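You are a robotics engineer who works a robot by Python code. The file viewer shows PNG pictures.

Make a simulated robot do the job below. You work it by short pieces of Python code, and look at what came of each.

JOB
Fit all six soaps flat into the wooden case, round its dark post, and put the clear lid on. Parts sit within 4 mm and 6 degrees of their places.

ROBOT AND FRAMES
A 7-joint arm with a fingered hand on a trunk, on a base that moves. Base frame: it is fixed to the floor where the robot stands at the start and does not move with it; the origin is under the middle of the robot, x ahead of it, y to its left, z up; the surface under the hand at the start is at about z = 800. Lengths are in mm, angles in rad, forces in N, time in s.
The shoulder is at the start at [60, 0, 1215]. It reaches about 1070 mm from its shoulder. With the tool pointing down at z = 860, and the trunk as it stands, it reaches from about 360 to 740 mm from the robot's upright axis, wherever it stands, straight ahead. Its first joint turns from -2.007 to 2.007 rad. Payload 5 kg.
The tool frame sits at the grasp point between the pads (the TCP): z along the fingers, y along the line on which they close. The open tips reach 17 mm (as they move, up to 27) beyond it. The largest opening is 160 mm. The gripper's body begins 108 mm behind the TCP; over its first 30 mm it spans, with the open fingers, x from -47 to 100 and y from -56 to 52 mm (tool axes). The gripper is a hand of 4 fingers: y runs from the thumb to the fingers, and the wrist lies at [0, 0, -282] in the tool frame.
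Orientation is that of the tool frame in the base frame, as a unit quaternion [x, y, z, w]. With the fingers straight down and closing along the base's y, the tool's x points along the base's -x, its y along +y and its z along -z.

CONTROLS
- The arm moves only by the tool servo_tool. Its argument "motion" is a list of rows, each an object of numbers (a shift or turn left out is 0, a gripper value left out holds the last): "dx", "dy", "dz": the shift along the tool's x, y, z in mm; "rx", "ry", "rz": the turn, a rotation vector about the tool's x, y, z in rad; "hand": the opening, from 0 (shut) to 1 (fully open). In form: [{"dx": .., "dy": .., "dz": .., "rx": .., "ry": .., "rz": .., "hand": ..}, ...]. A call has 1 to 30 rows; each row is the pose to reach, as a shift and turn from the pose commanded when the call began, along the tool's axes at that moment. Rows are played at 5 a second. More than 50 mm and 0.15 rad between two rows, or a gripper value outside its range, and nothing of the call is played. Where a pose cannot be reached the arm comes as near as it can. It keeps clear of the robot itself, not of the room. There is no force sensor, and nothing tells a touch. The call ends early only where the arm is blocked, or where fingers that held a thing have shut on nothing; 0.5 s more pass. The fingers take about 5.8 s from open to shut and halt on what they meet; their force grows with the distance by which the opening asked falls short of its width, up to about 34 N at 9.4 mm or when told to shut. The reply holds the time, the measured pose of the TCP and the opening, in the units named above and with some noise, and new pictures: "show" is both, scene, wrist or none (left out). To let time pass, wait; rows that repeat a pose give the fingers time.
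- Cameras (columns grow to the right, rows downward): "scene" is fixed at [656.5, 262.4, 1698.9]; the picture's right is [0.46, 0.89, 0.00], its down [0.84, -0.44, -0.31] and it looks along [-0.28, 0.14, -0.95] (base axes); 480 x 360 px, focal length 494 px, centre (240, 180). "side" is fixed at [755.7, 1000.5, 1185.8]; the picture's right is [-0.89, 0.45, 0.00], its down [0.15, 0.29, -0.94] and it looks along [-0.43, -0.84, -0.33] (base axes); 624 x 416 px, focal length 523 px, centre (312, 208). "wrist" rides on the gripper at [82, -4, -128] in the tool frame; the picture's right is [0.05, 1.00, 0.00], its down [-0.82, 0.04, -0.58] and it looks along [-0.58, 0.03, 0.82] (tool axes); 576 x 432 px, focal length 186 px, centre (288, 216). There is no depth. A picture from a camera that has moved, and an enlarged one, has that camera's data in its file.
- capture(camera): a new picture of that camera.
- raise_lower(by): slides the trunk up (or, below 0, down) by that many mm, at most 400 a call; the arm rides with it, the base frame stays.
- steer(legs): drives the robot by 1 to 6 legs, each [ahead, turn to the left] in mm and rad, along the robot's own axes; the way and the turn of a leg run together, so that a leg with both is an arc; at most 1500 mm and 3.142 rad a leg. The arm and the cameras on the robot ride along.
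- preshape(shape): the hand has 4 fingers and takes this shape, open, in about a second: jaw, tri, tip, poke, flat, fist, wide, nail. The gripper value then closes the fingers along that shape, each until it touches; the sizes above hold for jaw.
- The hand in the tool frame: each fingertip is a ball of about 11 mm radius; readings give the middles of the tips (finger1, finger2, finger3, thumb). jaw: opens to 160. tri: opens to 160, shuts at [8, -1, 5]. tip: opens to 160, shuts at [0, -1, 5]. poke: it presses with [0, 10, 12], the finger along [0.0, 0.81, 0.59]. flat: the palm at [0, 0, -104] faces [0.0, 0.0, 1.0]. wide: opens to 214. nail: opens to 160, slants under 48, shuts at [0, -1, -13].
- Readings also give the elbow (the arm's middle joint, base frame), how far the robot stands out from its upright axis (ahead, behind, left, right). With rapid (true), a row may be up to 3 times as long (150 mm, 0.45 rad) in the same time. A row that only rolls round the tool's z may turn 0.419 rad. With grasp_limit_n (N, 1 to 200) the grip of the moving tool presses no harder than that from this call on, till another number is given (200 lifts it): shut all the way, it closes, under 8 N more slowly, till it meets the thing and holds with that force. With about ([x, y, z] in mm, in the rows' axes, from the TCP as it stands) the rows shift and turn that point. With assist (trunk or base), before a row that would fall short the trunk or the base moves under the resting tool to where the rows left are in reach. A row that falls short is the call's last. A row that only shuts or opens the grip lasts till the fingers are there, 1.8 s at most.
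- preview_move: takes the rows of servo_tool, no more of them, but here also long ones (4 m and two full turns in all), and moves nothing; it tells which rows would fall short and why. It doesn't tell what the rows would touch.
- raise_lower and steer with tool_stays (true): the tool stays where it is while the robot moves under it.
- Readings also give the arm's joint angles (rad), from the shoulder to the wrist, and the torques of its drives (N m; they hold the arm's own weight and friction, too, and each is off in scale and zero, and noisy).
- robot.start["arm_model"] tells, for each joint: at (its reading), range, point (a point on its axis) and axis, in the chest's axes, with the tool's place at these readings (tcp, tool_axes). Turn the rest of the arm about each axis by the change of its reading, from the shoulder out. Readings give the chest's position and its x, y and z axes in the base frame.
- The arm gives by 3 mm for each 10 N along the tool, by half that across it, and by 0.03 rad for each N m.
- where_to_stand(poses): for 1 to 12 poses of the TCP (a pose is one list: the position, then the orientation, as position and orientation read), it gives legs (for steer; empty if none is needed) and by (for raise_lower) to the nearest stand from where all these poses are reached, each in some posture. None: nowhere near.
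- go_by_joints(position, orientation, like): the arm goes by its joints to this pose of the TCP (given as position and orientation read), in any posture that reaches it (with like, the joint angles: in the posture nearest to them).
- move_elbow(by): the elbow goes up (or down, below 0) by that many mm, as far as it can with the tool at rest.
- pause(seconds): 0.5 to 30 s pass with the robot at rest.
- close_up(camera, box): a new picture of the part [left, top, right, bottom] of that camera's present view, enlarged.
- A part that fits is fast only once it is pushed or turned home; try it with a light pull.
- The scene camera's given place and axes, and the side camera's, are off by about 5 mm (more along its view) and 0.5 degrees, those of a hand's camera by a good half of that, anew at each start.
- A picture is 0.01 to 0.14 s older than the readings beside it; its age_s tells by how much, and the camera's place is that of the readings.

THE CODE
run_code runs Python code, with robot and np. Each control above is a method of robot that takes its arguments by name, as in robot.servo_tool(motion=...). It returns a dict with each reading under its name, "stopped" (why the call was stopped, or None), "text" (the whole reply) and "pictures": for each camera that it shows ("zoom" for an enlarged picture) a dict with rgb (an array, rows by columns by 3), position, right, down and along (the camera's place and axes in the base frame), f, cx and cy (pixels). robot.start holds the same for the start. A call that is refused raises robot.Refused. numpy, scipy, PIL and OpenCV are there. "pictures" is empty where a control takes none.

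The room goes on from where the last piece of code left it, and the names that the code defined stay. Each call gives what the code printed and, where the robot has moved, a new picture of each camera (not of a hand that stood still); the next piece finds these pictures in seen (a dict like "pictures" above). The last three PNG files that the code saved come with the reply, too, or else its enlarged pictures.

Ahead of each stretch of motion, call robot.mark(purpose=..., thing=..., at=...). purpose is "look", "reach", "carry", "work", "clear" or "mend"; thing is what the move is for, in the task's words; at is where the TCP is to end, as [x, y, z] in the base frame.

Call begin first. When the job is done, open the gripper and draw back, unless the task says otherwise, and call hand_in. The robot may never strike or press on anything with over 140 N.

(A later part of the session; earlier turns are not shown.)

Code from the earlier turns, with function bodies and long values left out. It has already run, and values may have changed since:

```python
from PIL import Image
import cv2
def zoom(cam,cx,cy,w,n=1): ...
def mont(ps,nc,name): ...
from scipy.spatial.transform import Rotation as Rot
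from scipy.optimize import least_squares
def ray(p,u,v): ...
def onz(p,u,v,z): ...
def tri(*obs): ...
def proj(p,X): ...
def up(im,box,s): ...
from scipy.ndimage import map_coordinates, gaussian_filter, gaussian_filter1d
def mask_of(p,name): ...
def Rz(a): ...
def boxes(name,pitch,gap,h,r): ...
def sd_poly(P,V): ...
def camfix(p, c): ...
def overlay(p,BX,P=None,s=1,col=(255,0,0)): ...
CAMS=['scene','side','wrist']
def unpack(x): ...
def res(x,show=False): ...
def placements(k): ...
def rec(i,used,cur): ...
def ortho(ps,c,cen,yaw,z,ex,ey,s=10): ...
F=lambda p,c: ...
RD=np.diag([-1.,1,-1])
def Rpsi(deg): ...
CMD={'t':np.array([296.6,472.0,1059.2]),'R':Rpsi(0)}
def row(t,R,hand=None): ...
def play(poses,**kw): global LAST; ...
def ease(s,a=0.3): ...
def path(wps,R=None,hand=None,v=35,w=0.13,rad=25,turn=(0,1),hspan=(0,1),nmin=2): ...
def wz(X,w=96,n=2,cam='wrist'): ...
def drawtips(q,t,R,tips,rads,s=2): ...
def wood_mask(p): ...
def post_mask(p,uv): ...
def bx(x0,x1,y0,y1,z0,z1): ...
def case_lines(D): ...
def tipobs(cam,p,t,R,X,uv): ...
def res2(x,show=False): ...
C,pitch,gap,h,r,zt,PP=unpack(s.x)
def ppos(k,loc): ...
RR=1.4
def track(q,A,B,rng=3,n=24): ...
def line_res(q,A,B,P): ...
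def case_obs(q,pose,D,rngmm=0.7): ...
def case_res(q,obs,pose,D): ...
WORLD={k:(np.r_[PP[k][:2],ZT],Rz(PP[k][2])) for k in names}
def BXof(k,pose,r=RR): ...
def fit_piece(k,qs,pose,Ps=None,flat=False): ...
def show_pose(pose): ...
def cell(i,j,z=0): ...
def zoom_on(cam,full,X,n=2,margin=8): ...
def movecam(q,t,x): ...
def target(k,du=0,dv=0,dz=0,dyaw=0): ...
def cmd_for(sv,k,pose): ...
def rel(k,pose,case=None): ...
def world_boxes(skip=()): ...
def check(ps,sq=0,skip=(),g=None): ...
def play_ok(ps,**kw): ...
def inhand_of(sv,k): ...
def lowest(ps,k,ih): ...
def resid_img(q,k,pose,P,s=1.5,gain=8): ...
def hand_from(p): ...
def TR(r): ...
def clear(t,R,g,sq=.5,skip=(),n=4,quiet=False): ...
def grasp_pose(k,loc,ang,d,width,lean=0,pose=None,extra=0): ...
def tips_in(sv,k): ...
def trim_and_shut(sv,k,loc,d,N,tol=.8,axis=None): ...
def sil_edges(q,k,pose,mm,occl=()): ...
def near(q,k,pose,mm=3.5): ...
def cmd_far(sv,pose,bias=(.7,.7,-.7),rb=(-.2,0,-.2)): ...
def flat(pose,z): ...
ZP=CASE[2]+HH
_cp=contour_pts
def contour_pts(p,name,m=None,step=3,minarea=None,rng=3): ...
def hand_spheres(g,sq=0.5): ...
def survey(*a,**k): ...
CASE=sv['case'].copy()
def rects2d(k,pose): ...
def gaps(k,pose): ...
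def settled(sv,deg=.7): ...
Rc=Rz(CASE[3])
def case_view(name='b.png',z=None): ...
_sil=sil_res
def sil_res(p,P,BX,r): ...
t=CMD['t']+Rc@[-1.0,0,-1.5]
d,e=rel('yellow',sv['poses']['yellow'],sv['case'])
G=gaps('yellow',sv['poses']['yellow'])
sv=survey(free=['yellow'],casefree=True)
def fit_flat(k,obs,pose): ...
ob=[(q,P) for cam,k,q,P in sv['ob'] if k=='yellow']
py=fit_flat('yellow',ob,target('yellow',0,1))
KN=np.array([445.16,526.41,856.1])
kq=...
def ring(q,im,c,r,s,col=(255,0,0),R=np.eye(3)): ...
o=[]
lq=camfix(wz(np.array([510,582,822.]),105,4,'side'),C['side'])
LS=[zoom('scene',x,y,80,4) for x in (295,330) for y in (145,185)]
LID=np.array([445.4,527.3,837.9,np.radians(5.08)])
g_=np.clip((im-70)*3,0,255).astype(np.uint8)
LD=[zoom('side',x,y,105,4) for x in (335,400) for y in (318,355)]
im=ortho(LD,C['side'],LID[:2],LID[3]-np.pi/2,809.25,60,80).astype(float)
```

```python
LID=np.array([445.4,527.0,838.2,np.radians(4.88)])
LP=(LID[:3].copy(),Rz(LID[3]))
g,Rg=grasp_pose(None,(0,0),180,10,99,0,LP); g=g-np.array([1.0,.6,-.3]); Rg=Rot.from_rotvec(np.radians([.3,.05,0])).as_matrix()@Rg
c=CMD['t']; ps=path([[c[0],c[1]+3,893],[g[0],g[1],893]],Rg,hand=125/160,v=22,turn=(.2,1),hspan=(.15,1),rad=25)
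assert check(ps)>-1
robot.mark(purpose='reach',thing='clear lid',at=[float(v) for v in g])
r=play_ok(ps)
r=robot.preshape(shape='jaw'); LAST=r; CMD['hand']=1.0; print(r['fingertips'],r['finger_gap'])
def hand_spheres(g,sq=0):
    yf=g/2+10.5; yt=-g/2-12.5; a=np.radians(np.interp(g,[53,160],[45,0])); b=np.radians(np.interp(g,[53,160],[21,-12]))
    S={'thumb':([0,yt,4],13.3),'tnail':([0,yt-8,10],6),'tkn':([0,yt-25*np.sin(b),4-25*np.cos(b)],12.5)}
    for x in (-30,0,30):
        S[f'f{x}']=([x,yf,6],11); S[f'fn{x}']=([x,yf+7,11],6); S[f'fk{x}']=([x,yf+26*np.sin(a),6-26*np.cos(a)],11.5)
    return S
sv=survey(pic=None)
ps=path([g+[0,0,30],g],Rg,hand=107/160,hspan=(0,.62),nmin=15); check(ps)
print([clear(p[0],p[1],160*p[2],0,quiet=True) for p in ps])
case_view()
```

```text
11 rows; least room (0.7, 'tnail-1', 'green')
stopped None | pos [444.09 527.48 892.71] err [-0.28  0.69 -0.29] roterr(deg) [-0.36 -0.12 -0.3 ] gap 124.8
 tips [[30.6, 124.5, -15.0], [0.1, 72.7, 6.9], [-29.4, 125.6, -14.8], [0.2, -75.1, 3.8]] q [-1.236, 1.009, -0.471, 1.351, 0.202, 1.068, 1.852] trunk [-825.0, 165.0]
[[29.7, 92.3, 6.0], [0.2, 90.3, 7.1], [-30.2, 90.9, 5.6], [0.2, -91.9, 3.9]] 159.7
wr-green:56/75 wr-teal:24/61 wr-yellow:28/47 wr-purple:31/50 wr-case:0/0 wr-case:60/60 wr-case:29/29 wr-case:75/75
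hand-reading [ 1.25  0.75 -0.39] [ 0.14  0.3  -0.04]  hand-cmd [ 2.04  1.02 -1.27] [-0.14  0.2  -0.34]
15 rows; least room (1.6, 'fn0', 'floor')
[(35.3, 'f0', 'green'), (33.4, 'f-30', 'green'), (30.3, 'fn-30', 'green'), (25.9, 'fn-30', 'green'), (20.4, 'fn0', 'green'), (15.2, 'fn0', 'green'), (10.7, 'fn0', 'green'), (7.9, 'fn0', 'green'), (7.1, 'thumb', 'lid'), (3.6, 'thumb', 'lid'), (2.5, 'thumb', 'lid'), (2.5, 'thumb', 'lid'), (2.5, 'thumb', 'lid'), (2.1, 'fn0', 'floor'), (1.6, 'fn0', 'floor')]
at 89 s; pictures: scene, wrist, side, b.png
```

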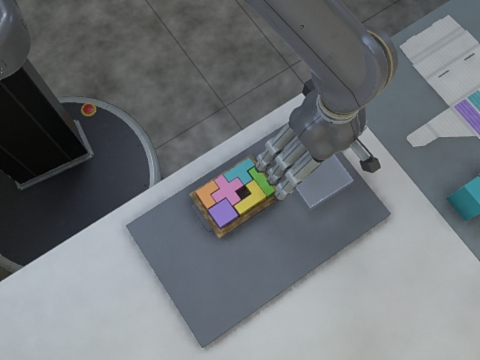

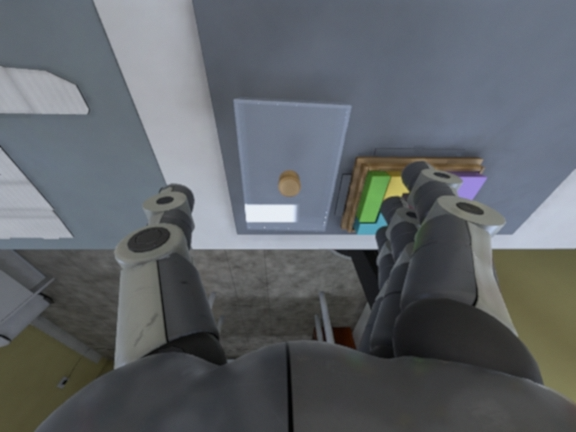

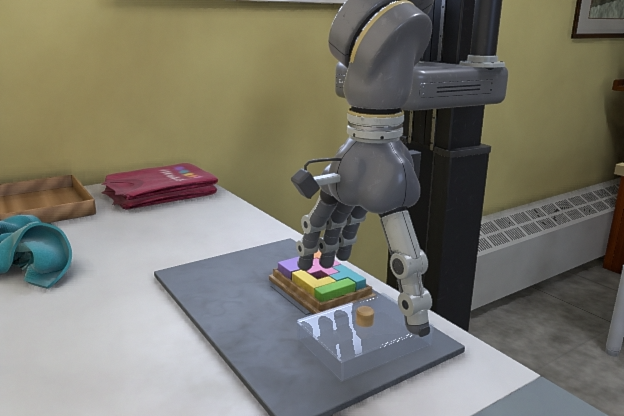

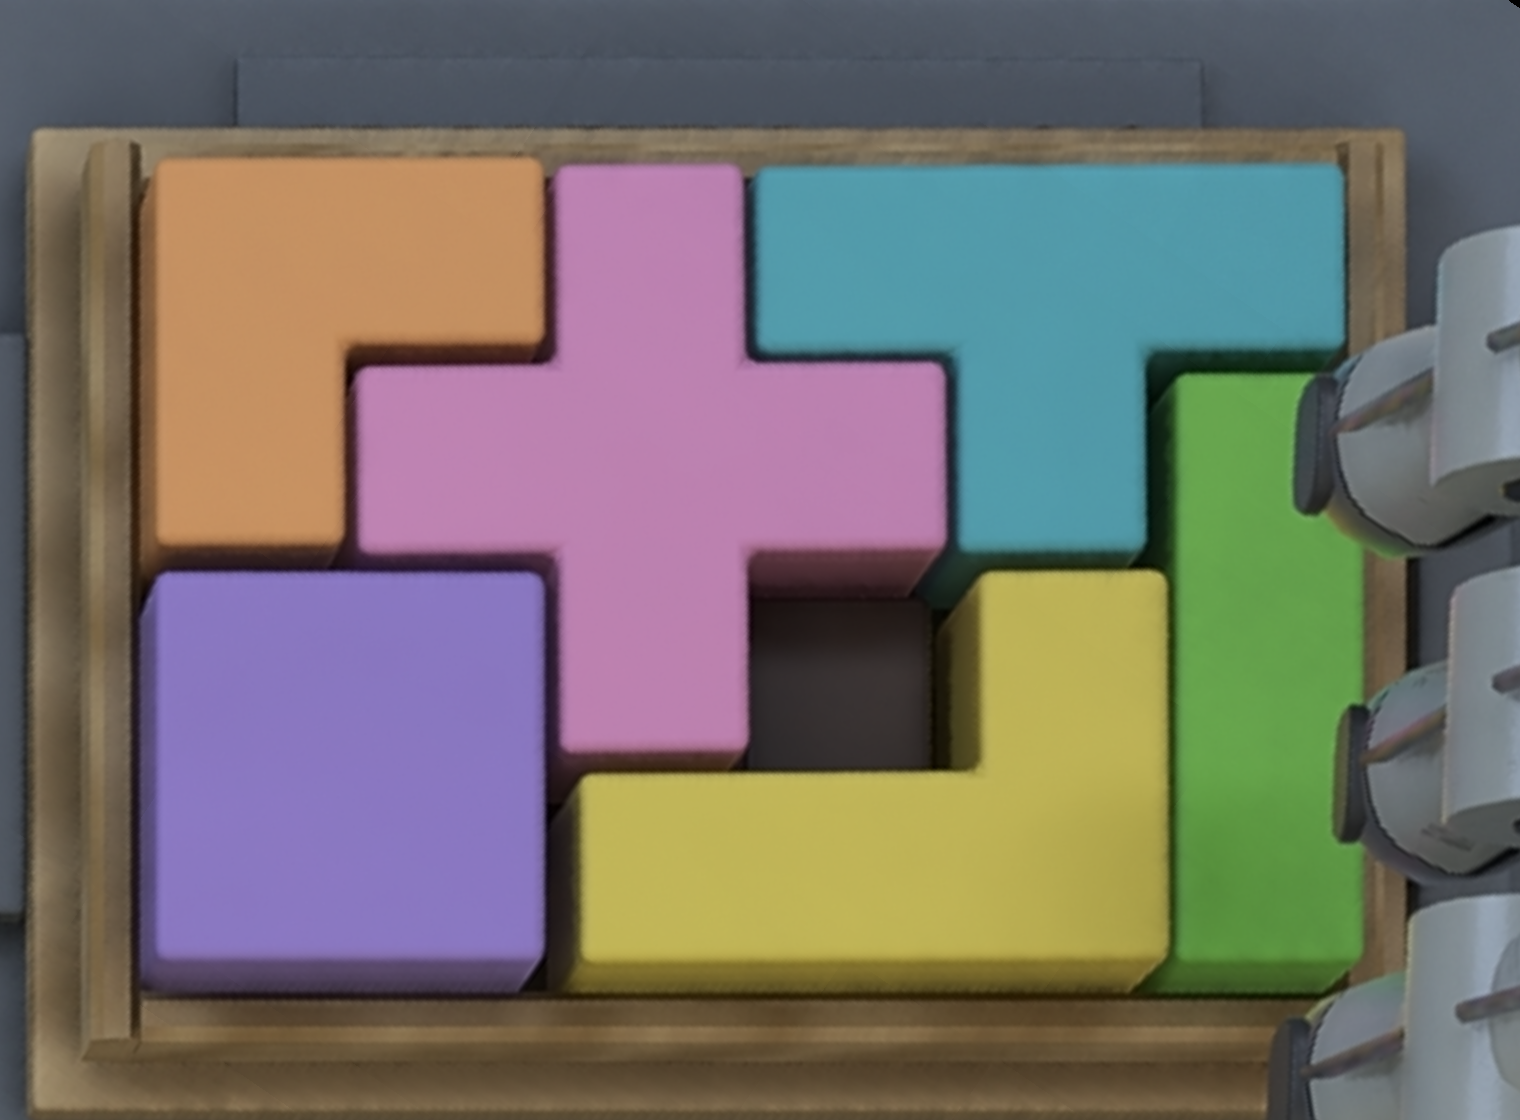

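```python
g,Rg=grasp_pose(None,(0,0),180,9,99,0,LP); clear(g,Rg,107,0)
g=g-np.array([1.8,1.0,-1.0]); Rg=Rot.from_rotvec(np.radians([.15,-.15,.3])).as_matrix()@Rg
ps=path([g+[0,0,30],g],Rg,hand=107/160,hspan=(0,.58),nmin=17)
r=play_ok(ps)
sv=survey(pic=None)
th,Rh=sv['hand']; print([LP[1].T@(th+Rh@np.array(v)-LP[0]) for v in r['fingertips']])
a=zoom('side',365,320,170,2); b=zoom('wrist',290,190,330,2); mont([up(a['rgb'],[0,0,624,416],1.4),up(b['rgb'],[0,0,576,432],1.4)],2,'a.png')
```

```text
[(2.7, 'f-30', 'lid'), (2.7, 'f0', 'lid'), (2.7, 'f30', 'lid'), (2.8, 'fn0', 'floor')]
stopped None | pos [444.43 526.8  834.04] err [ 0.87  0.41 -1.15] roterr(deg) [-0.27  0.17 -0.08] gap 106.8
 tips [[30.2, 63.8, 6.0], [-0.1, 64.3, 6.2], [-30.1, 64.2, 5.9], [-0.9, -67.0, 4.2]] q [-1.215, 1.103, -0.438, 1.325, 0.253, 0.984, 1.859] trunk [-825.0, 165.0]
wr-yellow:17/40 wr-purple:62/82 wr-case:0/0 wr-case:0/0 wr-case:35/36 wr-case:12/13
hand-reading [0.18 1.24 0.78] [ 0.04  0.27 -0.05]  hand-cmd [ 1.05  1.65 -0.37] [-0.24  0.43 -0.12]
[array([ 29.68, -62.71,  -8.28]), array([ -0.62, -63.31,  -8.31]), array([-30.62, -63.29,  -7.86]), array([-1.83, 68.  , -8.88])]
at 94 s; pictures: scene, wrist, side, a.png
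```

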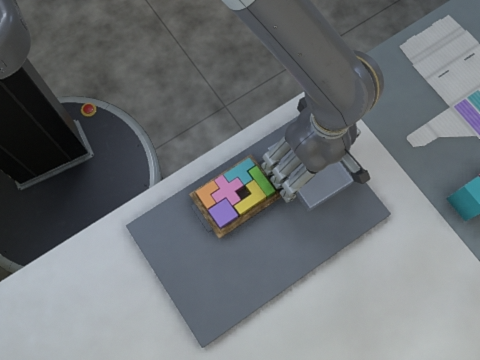

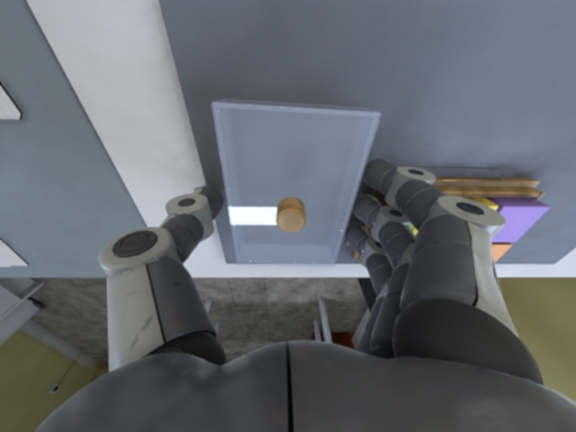

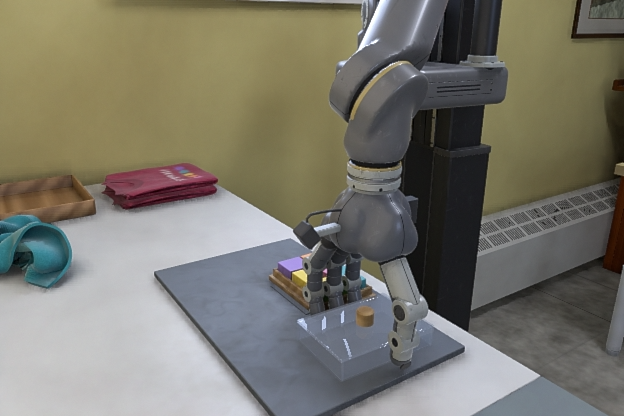

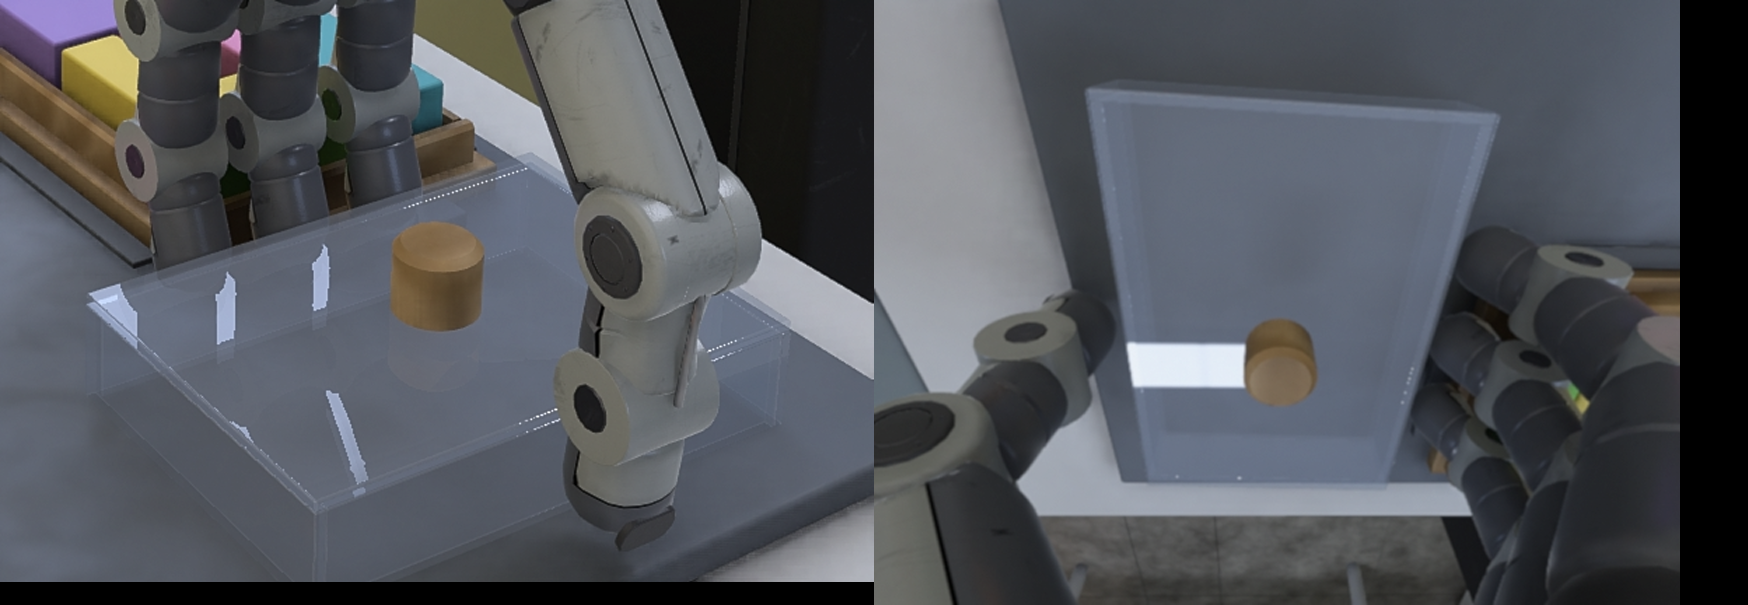

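```python
def track2(q,A,B,rng,n=40,thr=.35):
    u=np.linspace(0.03,.97,n)[:,None]; c=proj(q,A*(1-u)+B*u); t=c[-1]-c[0]; t/=np.linalg.norm(t); nn=np.array([t[1],-t[0]])
    H,W=q['rgb'].shape[:2]; c=c[(c[:,0]>12)&(c[:,0]<W-12)&(c[:,1]>12)&(c[:,1]<H-12)]
    if len(c)==0: return np.zeros((0,2))
    ts=np.arange(-rng-2,rng+2.01,.25); im=q['rgb'].astype(float); prof=0
    for o in range(-5,6):
        P=c[:,None]+nn*ts[None,:,None]+o*t-0.5
        prof=prof+np.stack([map_coordinates(im[...,k],[P[...,1],P[...,0]],order=1,mode='nearest') for k in range(3)],-1)/11
    g=np.linalg.norm(gaussian_filter1d(prof,4,axis=1,order=1),axis=2); g[:,np.abs(ts)>rng]=0
    i=g.argmax(1); return (c+nn*ts[i][:,None])[(np.abs(ts[i])<rng-.3)&(g.max(1)>thr)]
cs_=np.array([[1,1],[-1,1],[-1,-1],[1,-1]])*[69.35,49.35]
LE=[(np.r_[cs_[i],z],np.r_[cs_[(i+1)%4],z]) for z in (-.15,-28.85) for i in range(4)]+[(np.r_[c_,-1],np.r_[c_,-28]) for c_ in cs_]
th_=np.linspace(0,2*np.pi,48,endpoint=False)
KV=np.concatenate([np.stack([rr*np.cos(th_),rr*np.sin(th_),z+0*th_],1) for rr,z in ((11,0),(11,15.7),(8.9,17.9))])
def lid_pics(pose,sv=None,cams=CAMS):
    qs=[]; t,R=pose
    for cam in cams:
        full=robot.capture(camera=cam)['pictures'][cam]
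        tiles=[bx(0,70*a,0,50*b,-29,0) for a in (-1,1) for b in (-1,1)]+[bx(-12,12,-12,12,0,18)]
        for i,X in enumerate(tiles):
            q=zoom_on(cam,full,X@R.T+t,3,margin=4)
            if q is None: continue
            if cam=='wrist': q=movecam(q,sv['read'][0],sv['x'])
            qs.append((cam,i==4,q))
    return qs
def fit_lid(qs,pose,rngs=(2.5,1.2,.7,.6),pic='a.png'):
    for mm in rngs:
        t,R=pose; ob=[]; kb=[]
        for cam,isk,q in qs:
            s_=q['f']/((t-q['position'])@q['along'])
            if isk:
                m=np.zeros(q['rgb'].shape[:2],np.uint8); cv2.fillConvexPoly(m,(cv2.convexHull((proj(q,KV@R.T+t)-.5).astype(np.float32))[:,0]*16).astype(np.int32),1,8,4)
                if (wood_mask(q)&m).sum()<.6*m.sum(): continue
                kb.append((cam,q,contour_pts(q,'knob',m,step=6,rng=max(2,mm*s_))))
            else:
                for i,(A,B) in enumerate(LE):
                    if cam=='wrist' and i>=8: continue
                    P=track2(q,R@A+t,R@B+t,max(2,mm*s_),40 if i<8 else 8)
                    if len(P)>2: ob.append((cam,q,i,P))
        mk=lambda x:(t+x[:3],Rot.from_rotvec(x[3:]).as_matrix()@R)
        def parts(x):
            a,b=mk(x); return [line_res(q,b@LE[i][0]+a,b@LE[i][1]+a,P) for cam,q,i,P in ob]+[sd_poly(P,proj(q,KV@b.T+a)) for cam,q,P in kb]
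        s=least_squares(lambda x:np.concatenate(parts(x)),np.zeros(6),x_scale=[1,1,1,.02,.02,.02],loss='cauchy',f_scale=mm); pose=mk(s.x)
    pr=parts(s.x); st={}
    for o,e in zip(ob+kb,pr):
        k=o[0]+('-knob' if len(o)==3 else '-top' if o[2]<4 else '-low'); a=st.setdefault(k,[0,0]); a[0]+=int((np.abs(e)<1).sum()); a[1]+=len(e)
    print(st,show_pose(pose))
    if pic:
        B=[bx(-69.5,69.5,-49.5,49.5,-29,0)@pose[1].T+pose[0]]
        L=[q for cam,isk,q in qs if cam=='side' and not isk][:4]+[q for cam,isk,q in qs if cam=='wrist' and not isk][::3]
        mont([overlay(q,B) for q in L],3,pic)
    return pose
lp=fit_lid(lid_pics(LP,sv),LP,pic=None)
r=play_ok([(CMD['t'],CMD['R'],0.0)],grasp_limit_n=5)
sv=survey(pic=None); lp=fit_lid(lid_pics(lp,sv),lp)
th,Rh=sv['hand']; sv['inhand']=(Rh.T@(lp[0]-th),Rh.T@lp[1]); print(sv['inhand'][0],np.degrees(Rot.from_matrix(RD@sv['inhand'][1]).as_euler('zyx')))
```

```text
{'scene-top': [142, 179], 'scene-low': [33, 124], 'side-top': [129, 205], 'side-low': [94, 166], 'wrist-top': [107, 166], 'wrist-low': [109, 137], 'side-knob': [37, 60], 'wrist-knob': [18, 89]} [445.79 527.16 838.01] yaw 4.66 tilt x 0.25 y -1.19
stopped None | pos [444.05 527.78 835.49] err [0.48 1.39 0.3 ] roterr(deg) [-0.31 -0.16 -0.13] gap 92.7
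 tips [[30.4, 55.9, 6.7], [-0.2, 56.3, 5.9], [-30.4, 55.7, 5.3], [0.3, -62.8, 4.1]] q [-1.218, 1.101, -0.44, 1.326, 0.253, 0.979, 1.862] trunk [-825.0, 165.0]
wr-yellow:15/36 wr-pink:10/22 wr-purple:68/92 wr-case:0/0 wr-case:0/0 wr-case:38/38 wr-case:7/7
hand-reading [ 0.75  0.84 -0.55] [ 0.25  0.42 -0.04]  hand-cmd [ 1.23  2.24 -0.25] [-0.06  0.26 -0.17]
{'scene-top': [40, 109], 'scene-low': [106, 142], 'side-top': [135, 234], 'side-low': [66, 166], 'wrist-top': [25, 73], 'wrist-low': [118, 144], 'side-knob': [18, 61], 'wrist-knob': [18, 88]} [445.04 529.25 837.42] yaw 5.35 tilt x 0.10 y -1.21
[ 0.29 -0.56 -2.49] [-179.67    1.32   -0.96]
at 95 s; pictures: scene, wrist, side, a.png
```

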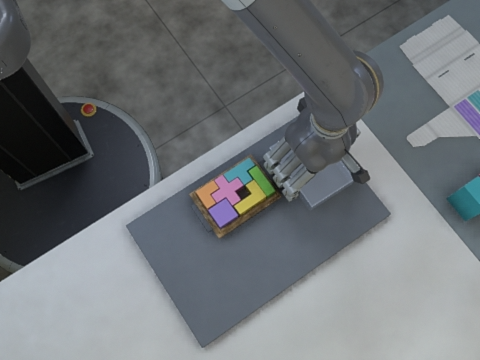

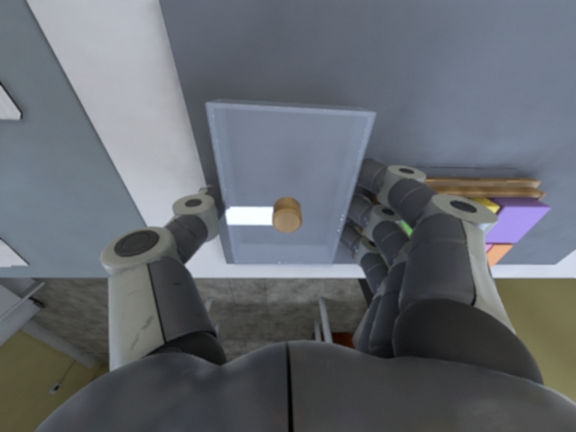

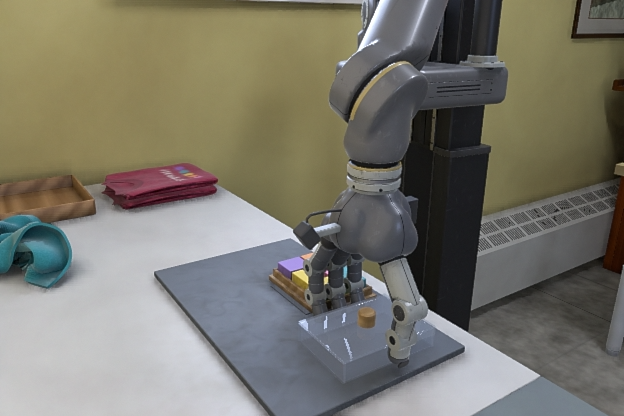

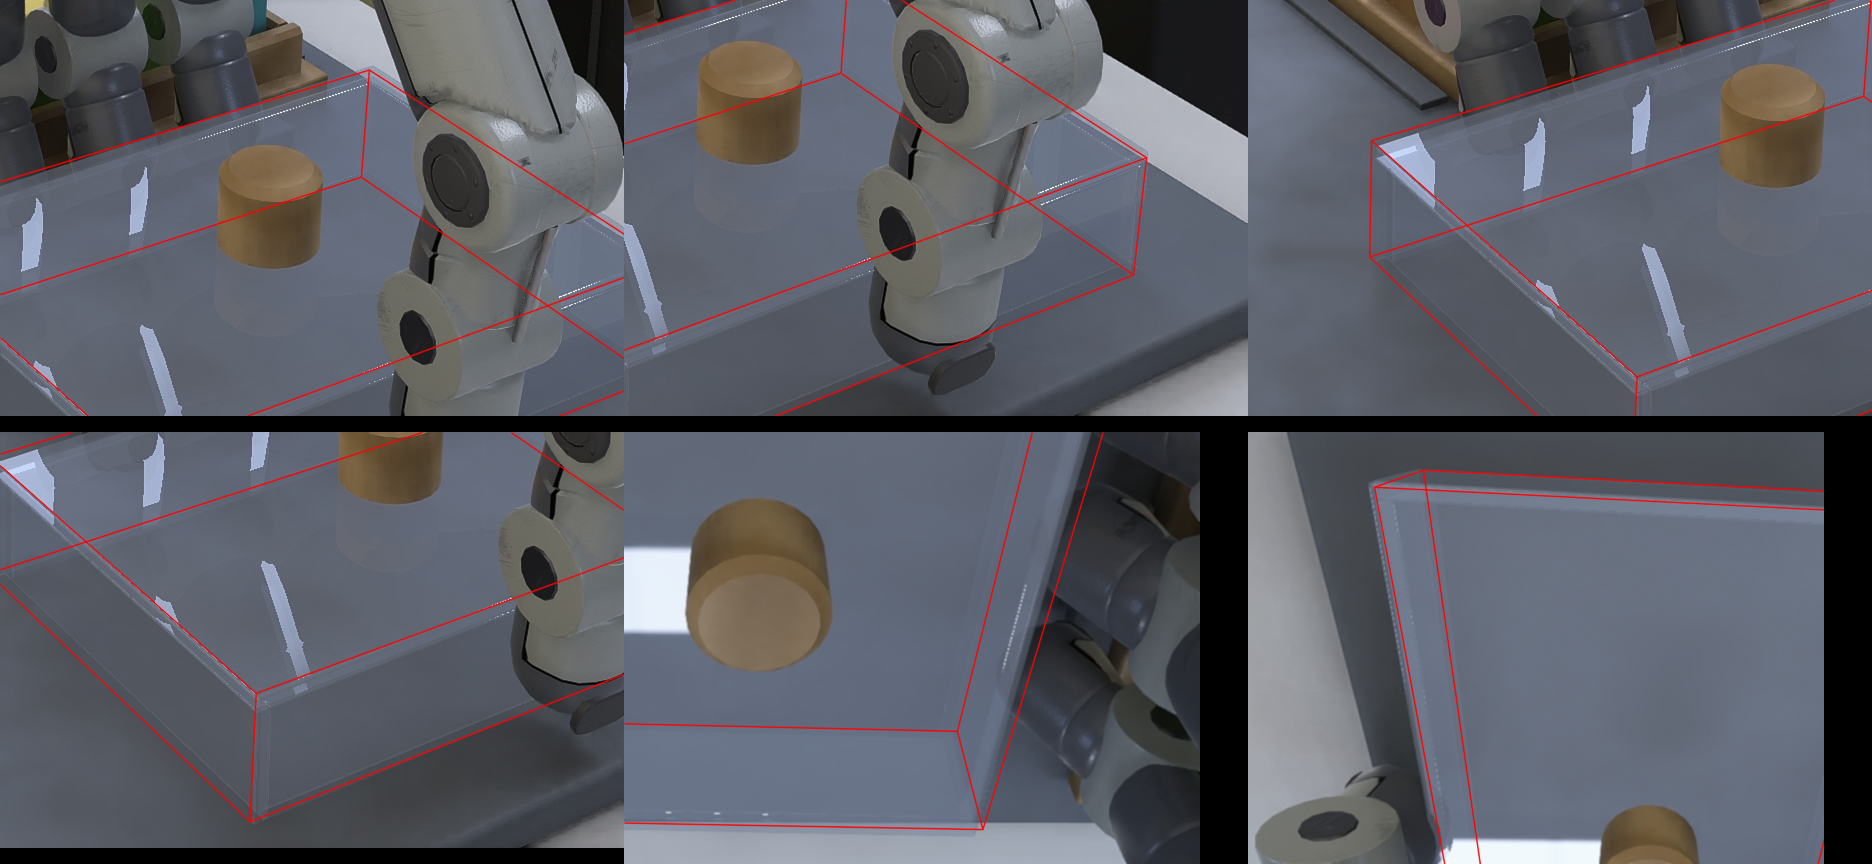

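```python
def knob_first(qs,pose):
    t,R=pose; kb=[]
    for cam,isk,q in qs:
        if not isk or cam=='scene': continue
        P=contour_pts(q,'knob',wood_mask(q),minarea=2000)
        if len(P): kb.append((q,P[np.abs(sd_poly(P,proj(q,KV@R.T+t)))<30]))
    x=np.zeros(3)
    for fs in (5,1): s=least_squares(lambda x:np.concatenate([sd_poly(P,proj(q,KV@R.T+t+x)) for q,P in kb]),x,loss='cauchy',f_scale=fs); x=s.x
    print('knob',x,np.mean(np.abs(s.fun)<1)); return t+x,R
qs=lid_pics((np.array([445.1,530.5,838.2]),LP[1]),sv)
for sel in (['wrist'],['wrist','side'],CAMS):
    q_=[o for o in qs if o[0] in sel]
    lp=fit_lid(q_,knob_first(q_,(np.array([445.1,530.5,838.2]),LP[1])),(1.0,.7,.5),pic='a.png' if len(sel)==3 else None)
    ih=(Rh.T@(lp[0]-th),Rh.T@lp[1]); print(ih[0],np.degrees(Rot.from_matrix(RD@ih[1]).as_euler('zyx')))
    if len(sel)==1: sv['inhand']=ih
```

```text
knob [0.49 0.59 0.83] 1.0
{'wrist-top': [165, 199], 'wrist-low': [159, 176], 'wrist-knob': [64, 89]} [445.49 531.13 838.57] yaw 5.03 tilt x 0.41 y -0.04
[ 0.91 -2.38 -3.67] [-179.99    0.18   -1.37]
knob [0.5  0.58 0.8 ] 0.9966329966329966
{'side-top': [112, 225], 'side-low': [144, 224], 'wrist-top': [143, 185], 'wrist-low': [150, 170], 'side-knob': [61, 61], 'wrist-knob': [89, 89]} [445.55 531.13 838.91] yaw 4.97 tilt x 0.44 y -0.21
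[ 0.96 -2.36 -4.01] [179.96   0.35  -1.38]
knob [0.5  0.58 0.8 ] 0.9966329966329966
{'scene-top': [102, 110], 'scene-low': [101, 115], 'side-top': [113, 239], 'side-low': [137, 222], 'wrist-top': [132, 189], 'wrist-low': [154, 169], 'side-knob': [44, 61], 'wrist-knob': [87, 89]} [445.45 531.11 838.88] yaw 4.97 tilt x 0.42 y -0.27
[ 0.86 -2.36 -3.98] [179.96   0.41  -1.36]
at 95 s; pictures: a.png
```

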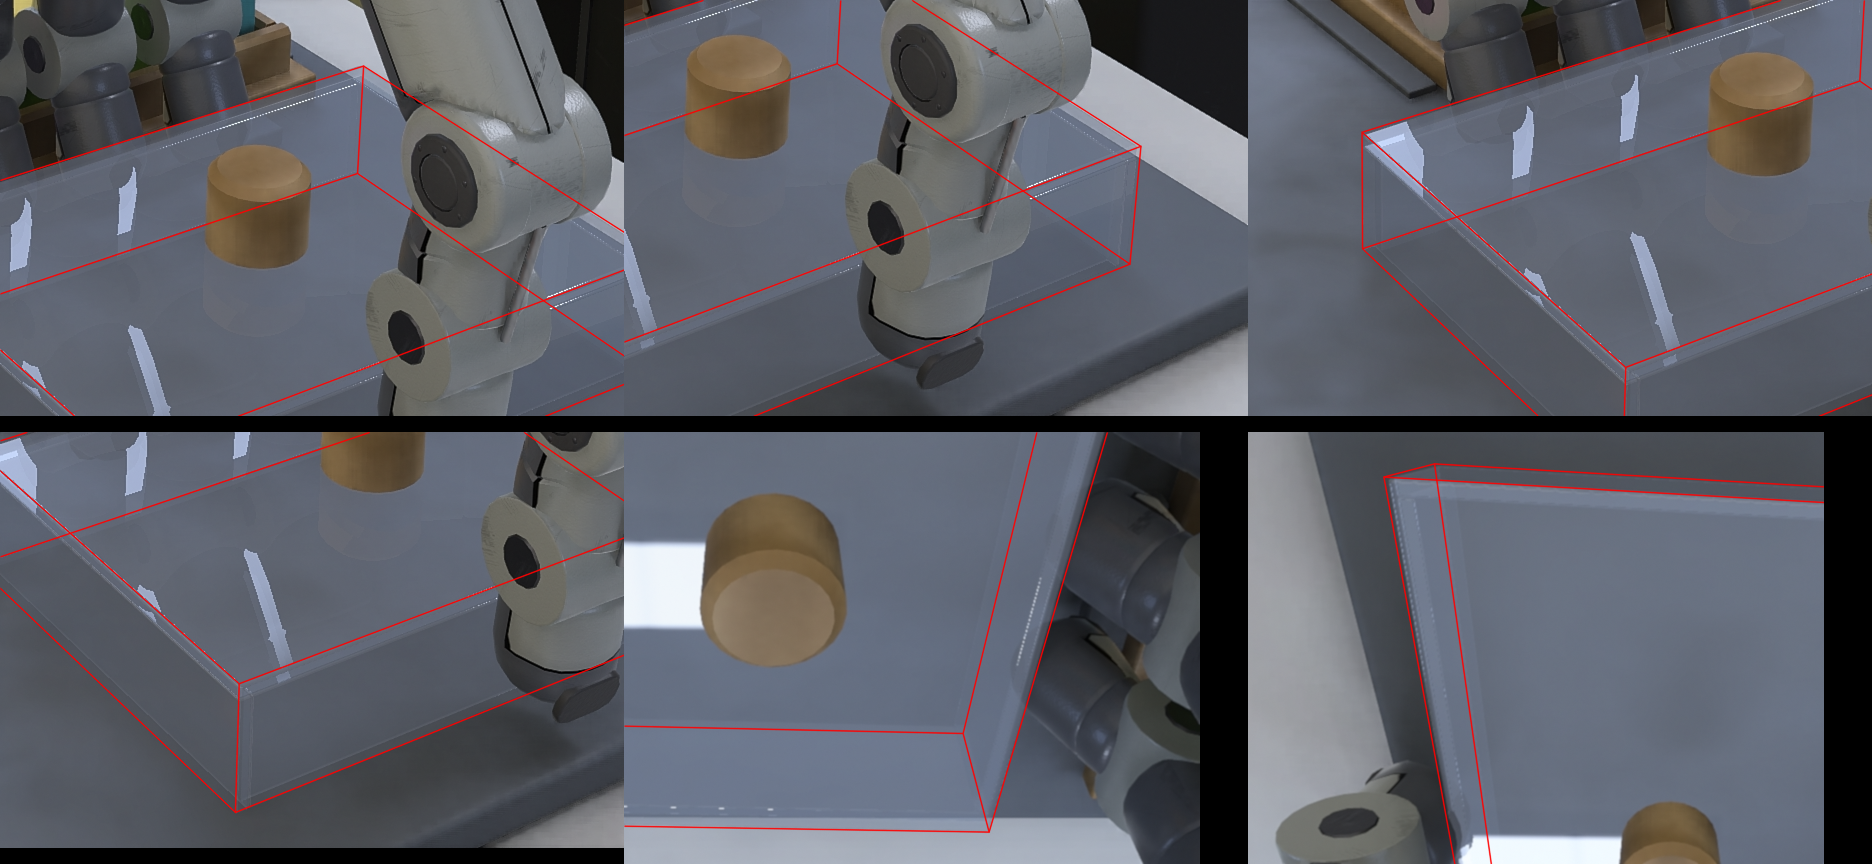

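```python
sv['inhand']=ih
def lid_target(du=0,dv=0,dz=0): return CASE[:3]+Rz(CASE[3])@[du,dv,29+dz],Rz(CASE[3]+np.pi/2)
def lid_rel(lp,c):
    d=Rz(c[3]).T@(lp[0]+lp[1]@[0,0,-29]-c[:3]); e=np.degrees(Rot.from_matrix(Rz(c[3]).T@lp[1]@Rz(-np.pi/2)).as_rotvec()); print('lid foot off (u,v,z)',d,'turn',e); return d,e
def lid_survey(ih):
    s_=survey(pic=None,casefree=True); th,Rh=s_['hand']; guess=(th+Rh@ih[0],Rh@ih[1])
    return s_,guess,lid_pics(guess,s_)
tH,RH=cmd_far(sv,lid_target(.5,0,17),bias=(.4,-.2,-.2),rb=(-.3,-.05,0))
robot.mark(purpose='carry',thing='clear lid',at=[float(v) for v in tH-[0,0,17]])
c=CMD['t']; ps=path([[c[0],c[1],886],[tH[0],tH[1],886],tH],RH,v=20,turn=(.3,.8),rad=14,w=.145)
print(len(ps)); print(np.array([np.r_[t+R@(ih[0]+ih[1]@[0,0,-29]),np.degrees(np.arctan2((R@ih[1])[1,0],(R@ih[1])[0,0]))] for t,R,_ in ps]).T)
r=play_ok(ps)
sv,guess,qs=lid_survey(ih)
mont([overlay(q,[bx(-69.5,69.5,-49.5,49.5,-29,0)@guess[1].T+guess[0]]) for cam,isk,q in qs if cam!='scene' and not isk][:6],3,'a.png'); lid_rel(guess,sv['case'])
```

```text
28
[[444.46 444.46 444.46 444.46 444.46 444.46 444.46 444.41 443.84 442.81 441.62 440.34 439.06 437.79 436.53 435.31 434.11 432.96 431.84 430.8  429.91 429.27
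  429.03 429.   429.   429.   429.   429.  ]
 [529.12 529.12 529.12 529.12 529.12 529.12 529.12 528.53 521.72 510.89 499.97 489.01 477.99 466.92 455.79 444.61 433.39 422.12 410.82 399.61 389.57 381.85
  378.9  378.64 378.64 378.64 378.64 378.64]
 [810.79 812.76 816.03 820.62 826.52 833.73 842.24 852.02 859.91 860.94 860.94 860.94 860.94 860.93 860.93 860.93 860.93 860.93 860.92 860.92 860.7  857.29
  850.86 844.98 840.39 837.11 835.15 834.49]
 [  5.13   5.13   5.13   5.13   5.13   5.13   5.13   5.13   5.66   8.88  15.02  23.16  31.35  39.54  47.74  55.93  64.12  72.31  80.51  88.46  94.02  96.66
   96.89  96.89  96.89  96.89  96.89  96.89]]
stopped None | pos [432.25 377.54 860.3 ] err [ 0.69 -0.38  0.73] roterr(deg) [-0.29 -0.04 -0.44] gap 91.9
 tips [[29.9, 55.2, 6.0], [-0.2, 56.3, 5.9], [-30.4, 55.7, 5.3], [0.3, -62.8, 4.1]] q [-0.852, 0.771, -0.058, 1.854, -0.108, 0.585, 0.511] trunk [-825.0, 165.0]
wr-green:162/185 sc-case:0/0 sc-case:0/0 si-case:69/81 wr-case:0/0 wr-case:0/0 wr-case:0/0 wr-case:0/0
hand-reading [-0.91  0.69  0.84] [-1.33 -0.36 -0.16]  hand-cmd [-0.23  0.32  1.57] [-1.62 -0.4  -0.6 ]
case moved [ 0.08 -0.04] 0.02041663139821852
lid foot off (u,v,z) [-0.04  0.07 18.75] turn [-1.35 -0.19 -0.62]
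at 101 s; pictures: scene, wrist, side, a.png
```

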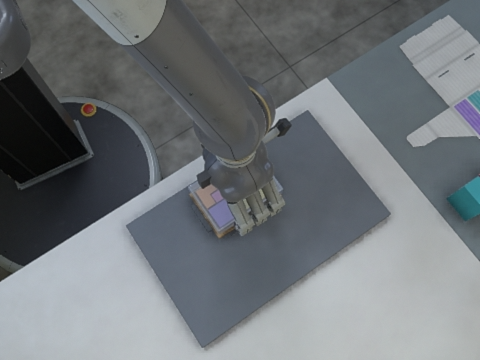

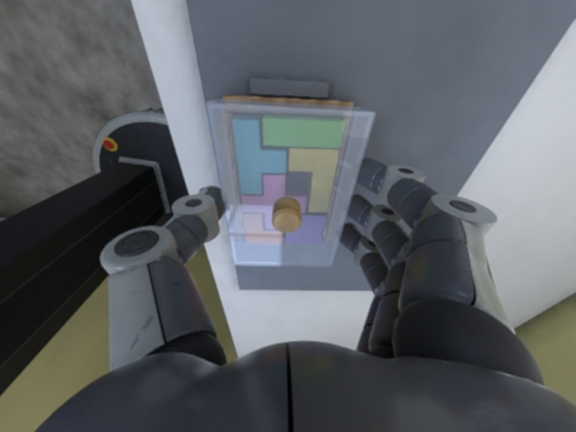

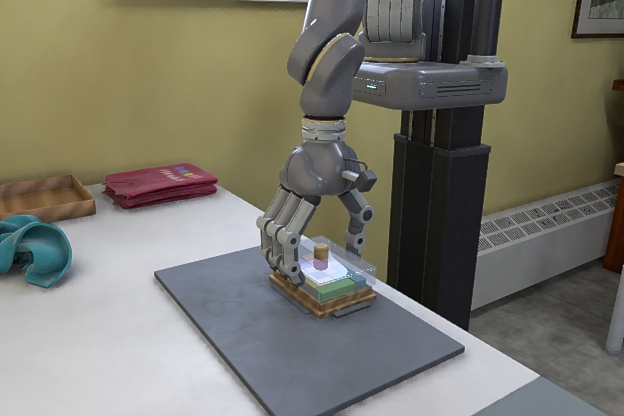

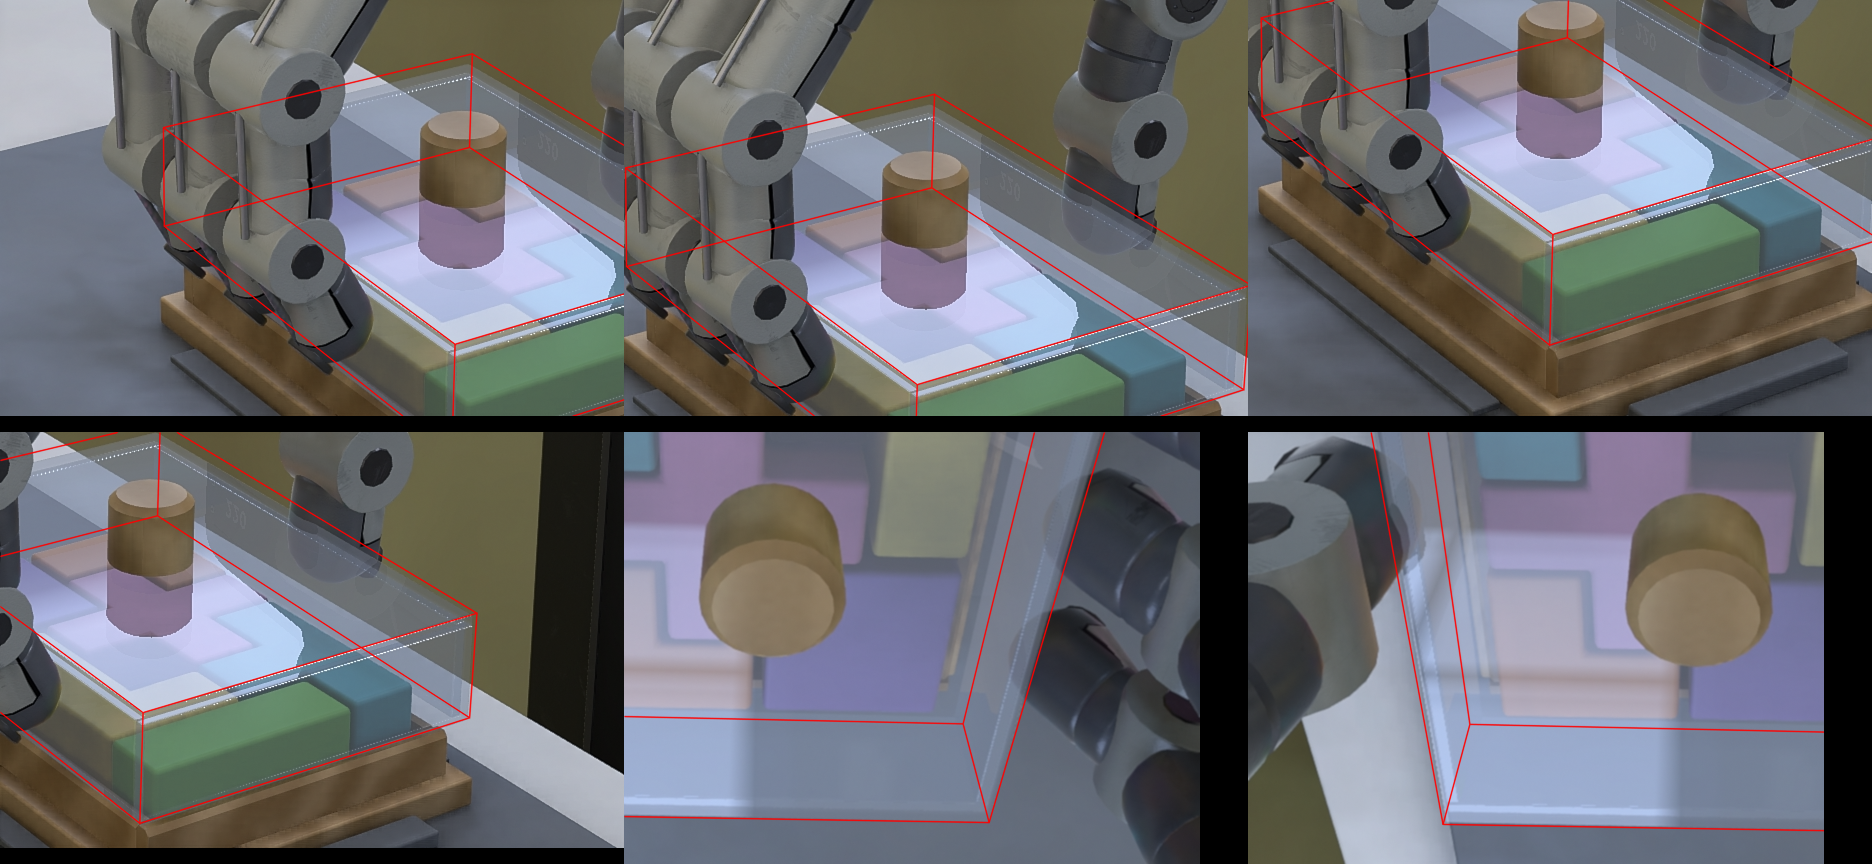

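```python
def top_edges(q,k,pose,mm):
    H,W=q['rgb'].shape[:2]; B=[b[1::2] for b in BXof(k,pose)]; dep=(pose[0]-q['position'])@q['along']; rp=RR*q['f']/dep
    m=np.zeros((H,W),np.uint8)
    for b in B: cv2.fillConvexPoly(m,(cv2.convexHull((proj(q,b)-.5).astype(np.float32))[:,0]*16).astype(np.int32),1,8,4)
    m=(cv2.distanceTransform(1-m,cv2.DIST_L2,5)<=rp).astype(np.uint8)
    return _cp(q,k,m,step=5,rng=max(2,mm*q['f']/dep)),B
def lid_measure(ih,x0=None,pic='a.png'):
    t,R=TR(LAST); s0={'read':(t,R),'x':np.zeros(6)}; guess=(t+R@ih[0],R@ih[1]); qs=lid_pics(guess,s0)
    qw=[o for o in qs if o[0]=='wrist']; lw=fit_lid(qw,knob_first(qw,guess),(1.0,.7,.5),pic=None)
    ih=(R.T@(lw[0]-t),R.T@lw[1]); print('in hand',ih[0],np.degrees(Rot.from_matrix(RD@ih[1]).as_euler('zyx')))
    full=robot.capture(camera='wrist')['pictures']['wrist']
    sq={k:zoom_on('wrist',full,np.concatenate(BXof(k,WORLD[k],0))[1::2]) for k in WORLD}
    ks=[q for cam,isk,q in qs if cam=='side' and isk][0]
    mk=lambda x:(t+x[:3]+Rot.from_rotvec(x[3:]).as_matrix()@(lw[0]-t),Rot.from_rotvec(x[3:]).as_matrix()@lw[1])
    x=np.zeros(6) if x0 is None else np.array(x0,float)
    for it,mm in enumerate((1.5,1.0,.7,.5,.5)):
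        a,b=mk(x); so=[(sq[k],)+top_edges(movecam(sq[k],t,x),k,WORLD[k],min(mm,.9)) for k in sq]
        m=np.zeros(ks['rgb'].shape[:2],np.uint8); cv2.fillConvexPoly(m,(cv2.convexHull((proj(ks,KV@b.T+a)-.5).astype(np.float32))[:,0]*16).astype(np.int32),1,8,4)
        KP=_cp(ks,'knob',m,step=2,rng=max(2,mm*4)); ob=[]
        if it>0:
            for cam,isk,q in qs:
                if cam=='wrist' or isk: continue
                for i,(A,B) in enumerate(LE):
                    P=track2(q,b@A+a,b@B+a,max(2,mm*3.5),40 if i<8 else 8)
                    if len(P)>2: ob.append((q,i,P))
        def parts(x):
            a,b=mk(x)
            return [np.concatenate([_sil(movecam(q,t,x),P,B,RR) for q,P,B in so]),sd_poly(KP,proj(ks,KV@b.T+a)),np.concatenate([np.zeros(1)]+[line_res(q,b@LE[i][0]+a,b@LE[i][1]+a,P) for q,i,P in ob])]
        s=least_squares(lambda x:np.concatenate(parts(x)+[x[3:]/.003*.2]*25),x,x_scale=[1,1,1,.01,.01,.01],loss='cauchy',f_scale=mm*1.3); x=s.x
    print([f'{(np.abs(e)<1).sum()}/{len(e)}' for e in parts(x)],'hand-reading',x[:3],np.degrees(x[3:]))
    lp=mk(x); th=t+x[:3]; Rh=Rot.from_rotvec(x[3:]).as_matrix()@R; print('hand-cmd',th-CMD['t'],np.degrees(Rot.from_matrix(Rh@CMD['R'].T).as_rotvec()))
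    d,e=lid_rel(lp,CASE); B=[bx(-69.5,69.5,-49.5,49.5,-29,0)@lp[1].T+lp[0]]
    if pic: mont([overlay(q,B) for cam,isk,q in qs if cam=='side' and not isk][::2]+[overlay(q,B) for cam,isk,q in qs if cam=='side' and not isk][3:]+[overlay(q,B) for cam,isk,q in qs if cam=='scene' and not isk][:3],3,pic)
    return {'hand':(th,Rh),'inhand':ih,'cmd':dict(CMD),'lid':lp,'d':d,'e':e,'x':x}
sl=lid_measure(ih,[-.9,.3,-.6,0,0,0])
```

```text
knob [-0.14  0.16  0.06] 1.0
{'wrist-top': [185, 211], 'wrist-low': [210, 214], 'wrist-knob': [41, 89]} [429.65 378.15 863.58] yaw 96.56 tilt x -0.44 y -0.38
in hand [ 0.87 -2.43 -3.34] [-179.94   -0.08   -1.03]
['646/1177', '129/150', '727/908'] hand-reading [-0.55  0.27 -0.37] [ 0.02 -0.02 -0.03]
hand-cmd [ 0.14 -0.11  0.36] [-0.27 -0.06 -0.47]
lid foot off (u,v,z) [ 0.36 -0.09 16.93] turn [-0.47 -0.34 -0.36]
at 101 s; pictures: a.png
```

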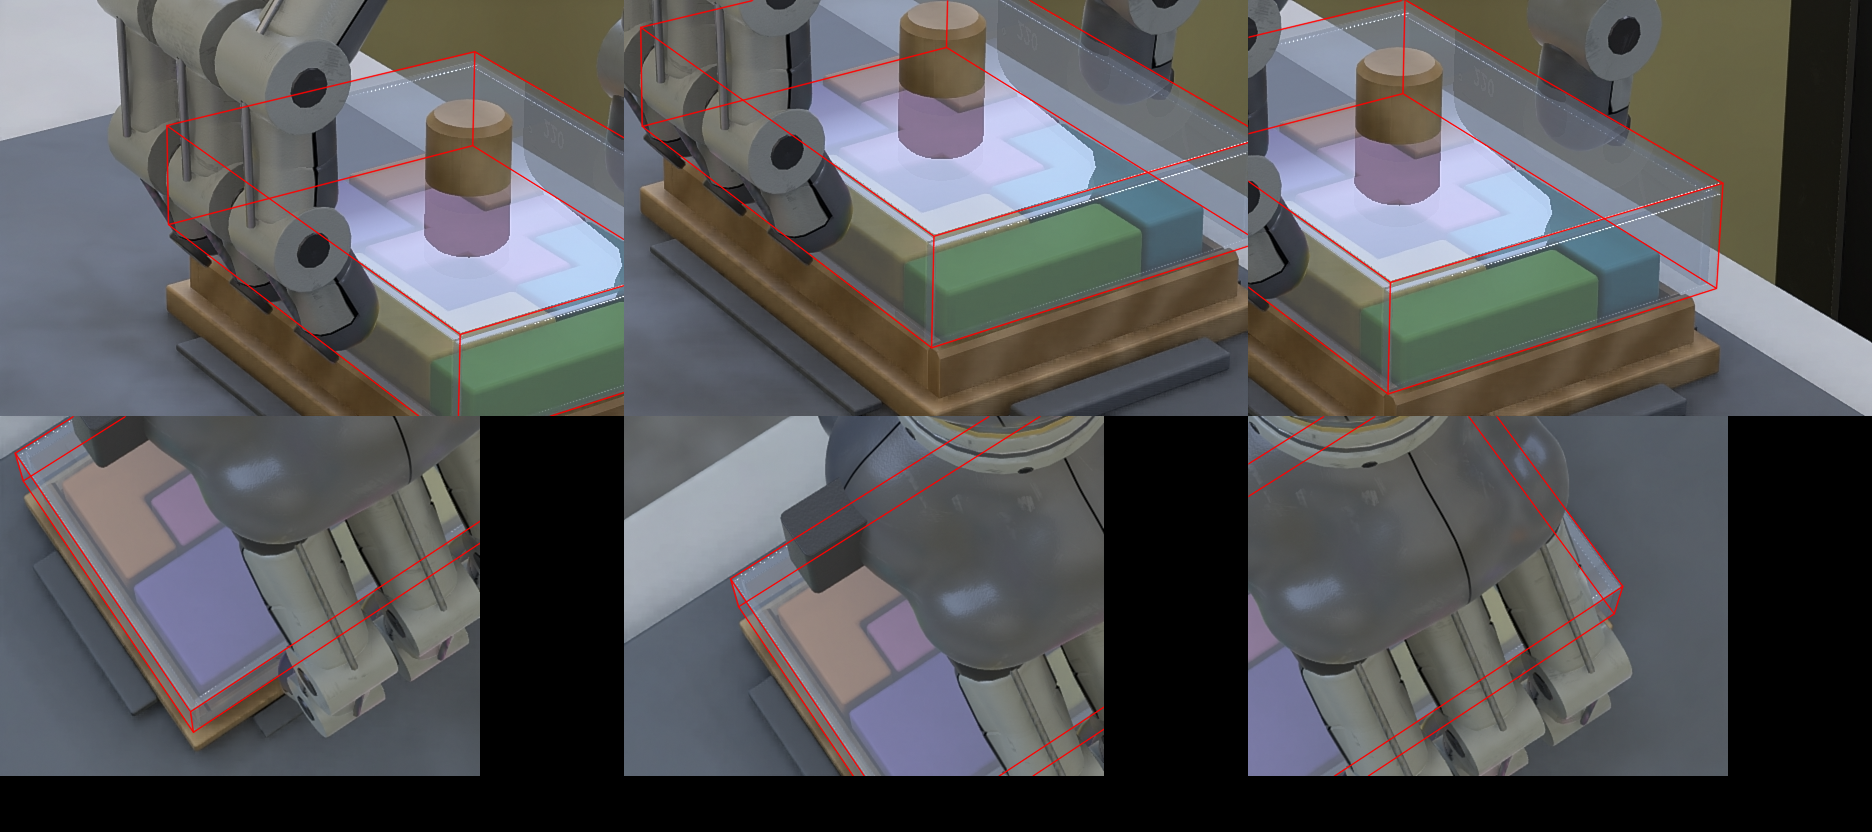

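```python
ps=[(*cmd_for(sl,None,lid_target(-.15,0,z)),None) for z in (15.5,13,10,7)]
r=play_ok(ps)
sl=lid_measure(sl['inhand'],np.r_[sl['hand'][0]-sl['cmd']['t']+CMD['t']-TR(LAST)[0],0,0,0])
```

```text
stopped None | pos [432.29 377.1  850.24] err [ 1.07 -0.68  0.62] roterr(deg) [-0.03 -0.13 -0.37] gap 91.8
 tips [[29.9, 55.2, 6.0], [-0.2, 56.3, 5.9], [-30.4, 55.7, 5.3], [0.3, -62.8, 4.1]] q [-0.831, 0.791, -0.042, 1.854, -0.096, 0.555, 0.497] trunk [-825.0, 165.0]
knob [-0.13  0.4   0.61] 1.0
{'wrist-top': [177, 206], 'wrist-low': [135, 155], 'wrist-knob': [52, 89]} [429.6  377.82 853.54] yaw 96.92 tilt x -0.85 y -0.15
in hand [ 1.06 -2.52 -3.34] [180.    -1.18  -1.09]
['712/1238', '129/150', '695/926'] hand-reading [ 0.03  0.22 -1.15] [ 0.14 -0.08 -0.02]
hand-cmd [ 1.1  -0.46 -0.53] [ 0.11 -0.22 -0.39]
lid foot off (u,v,z) [ 0.74 -0.66  6.1 ] turn [-0.73 -0.14  0.01]
at 102 s; pictures: scene, wrist, side, a.png
```

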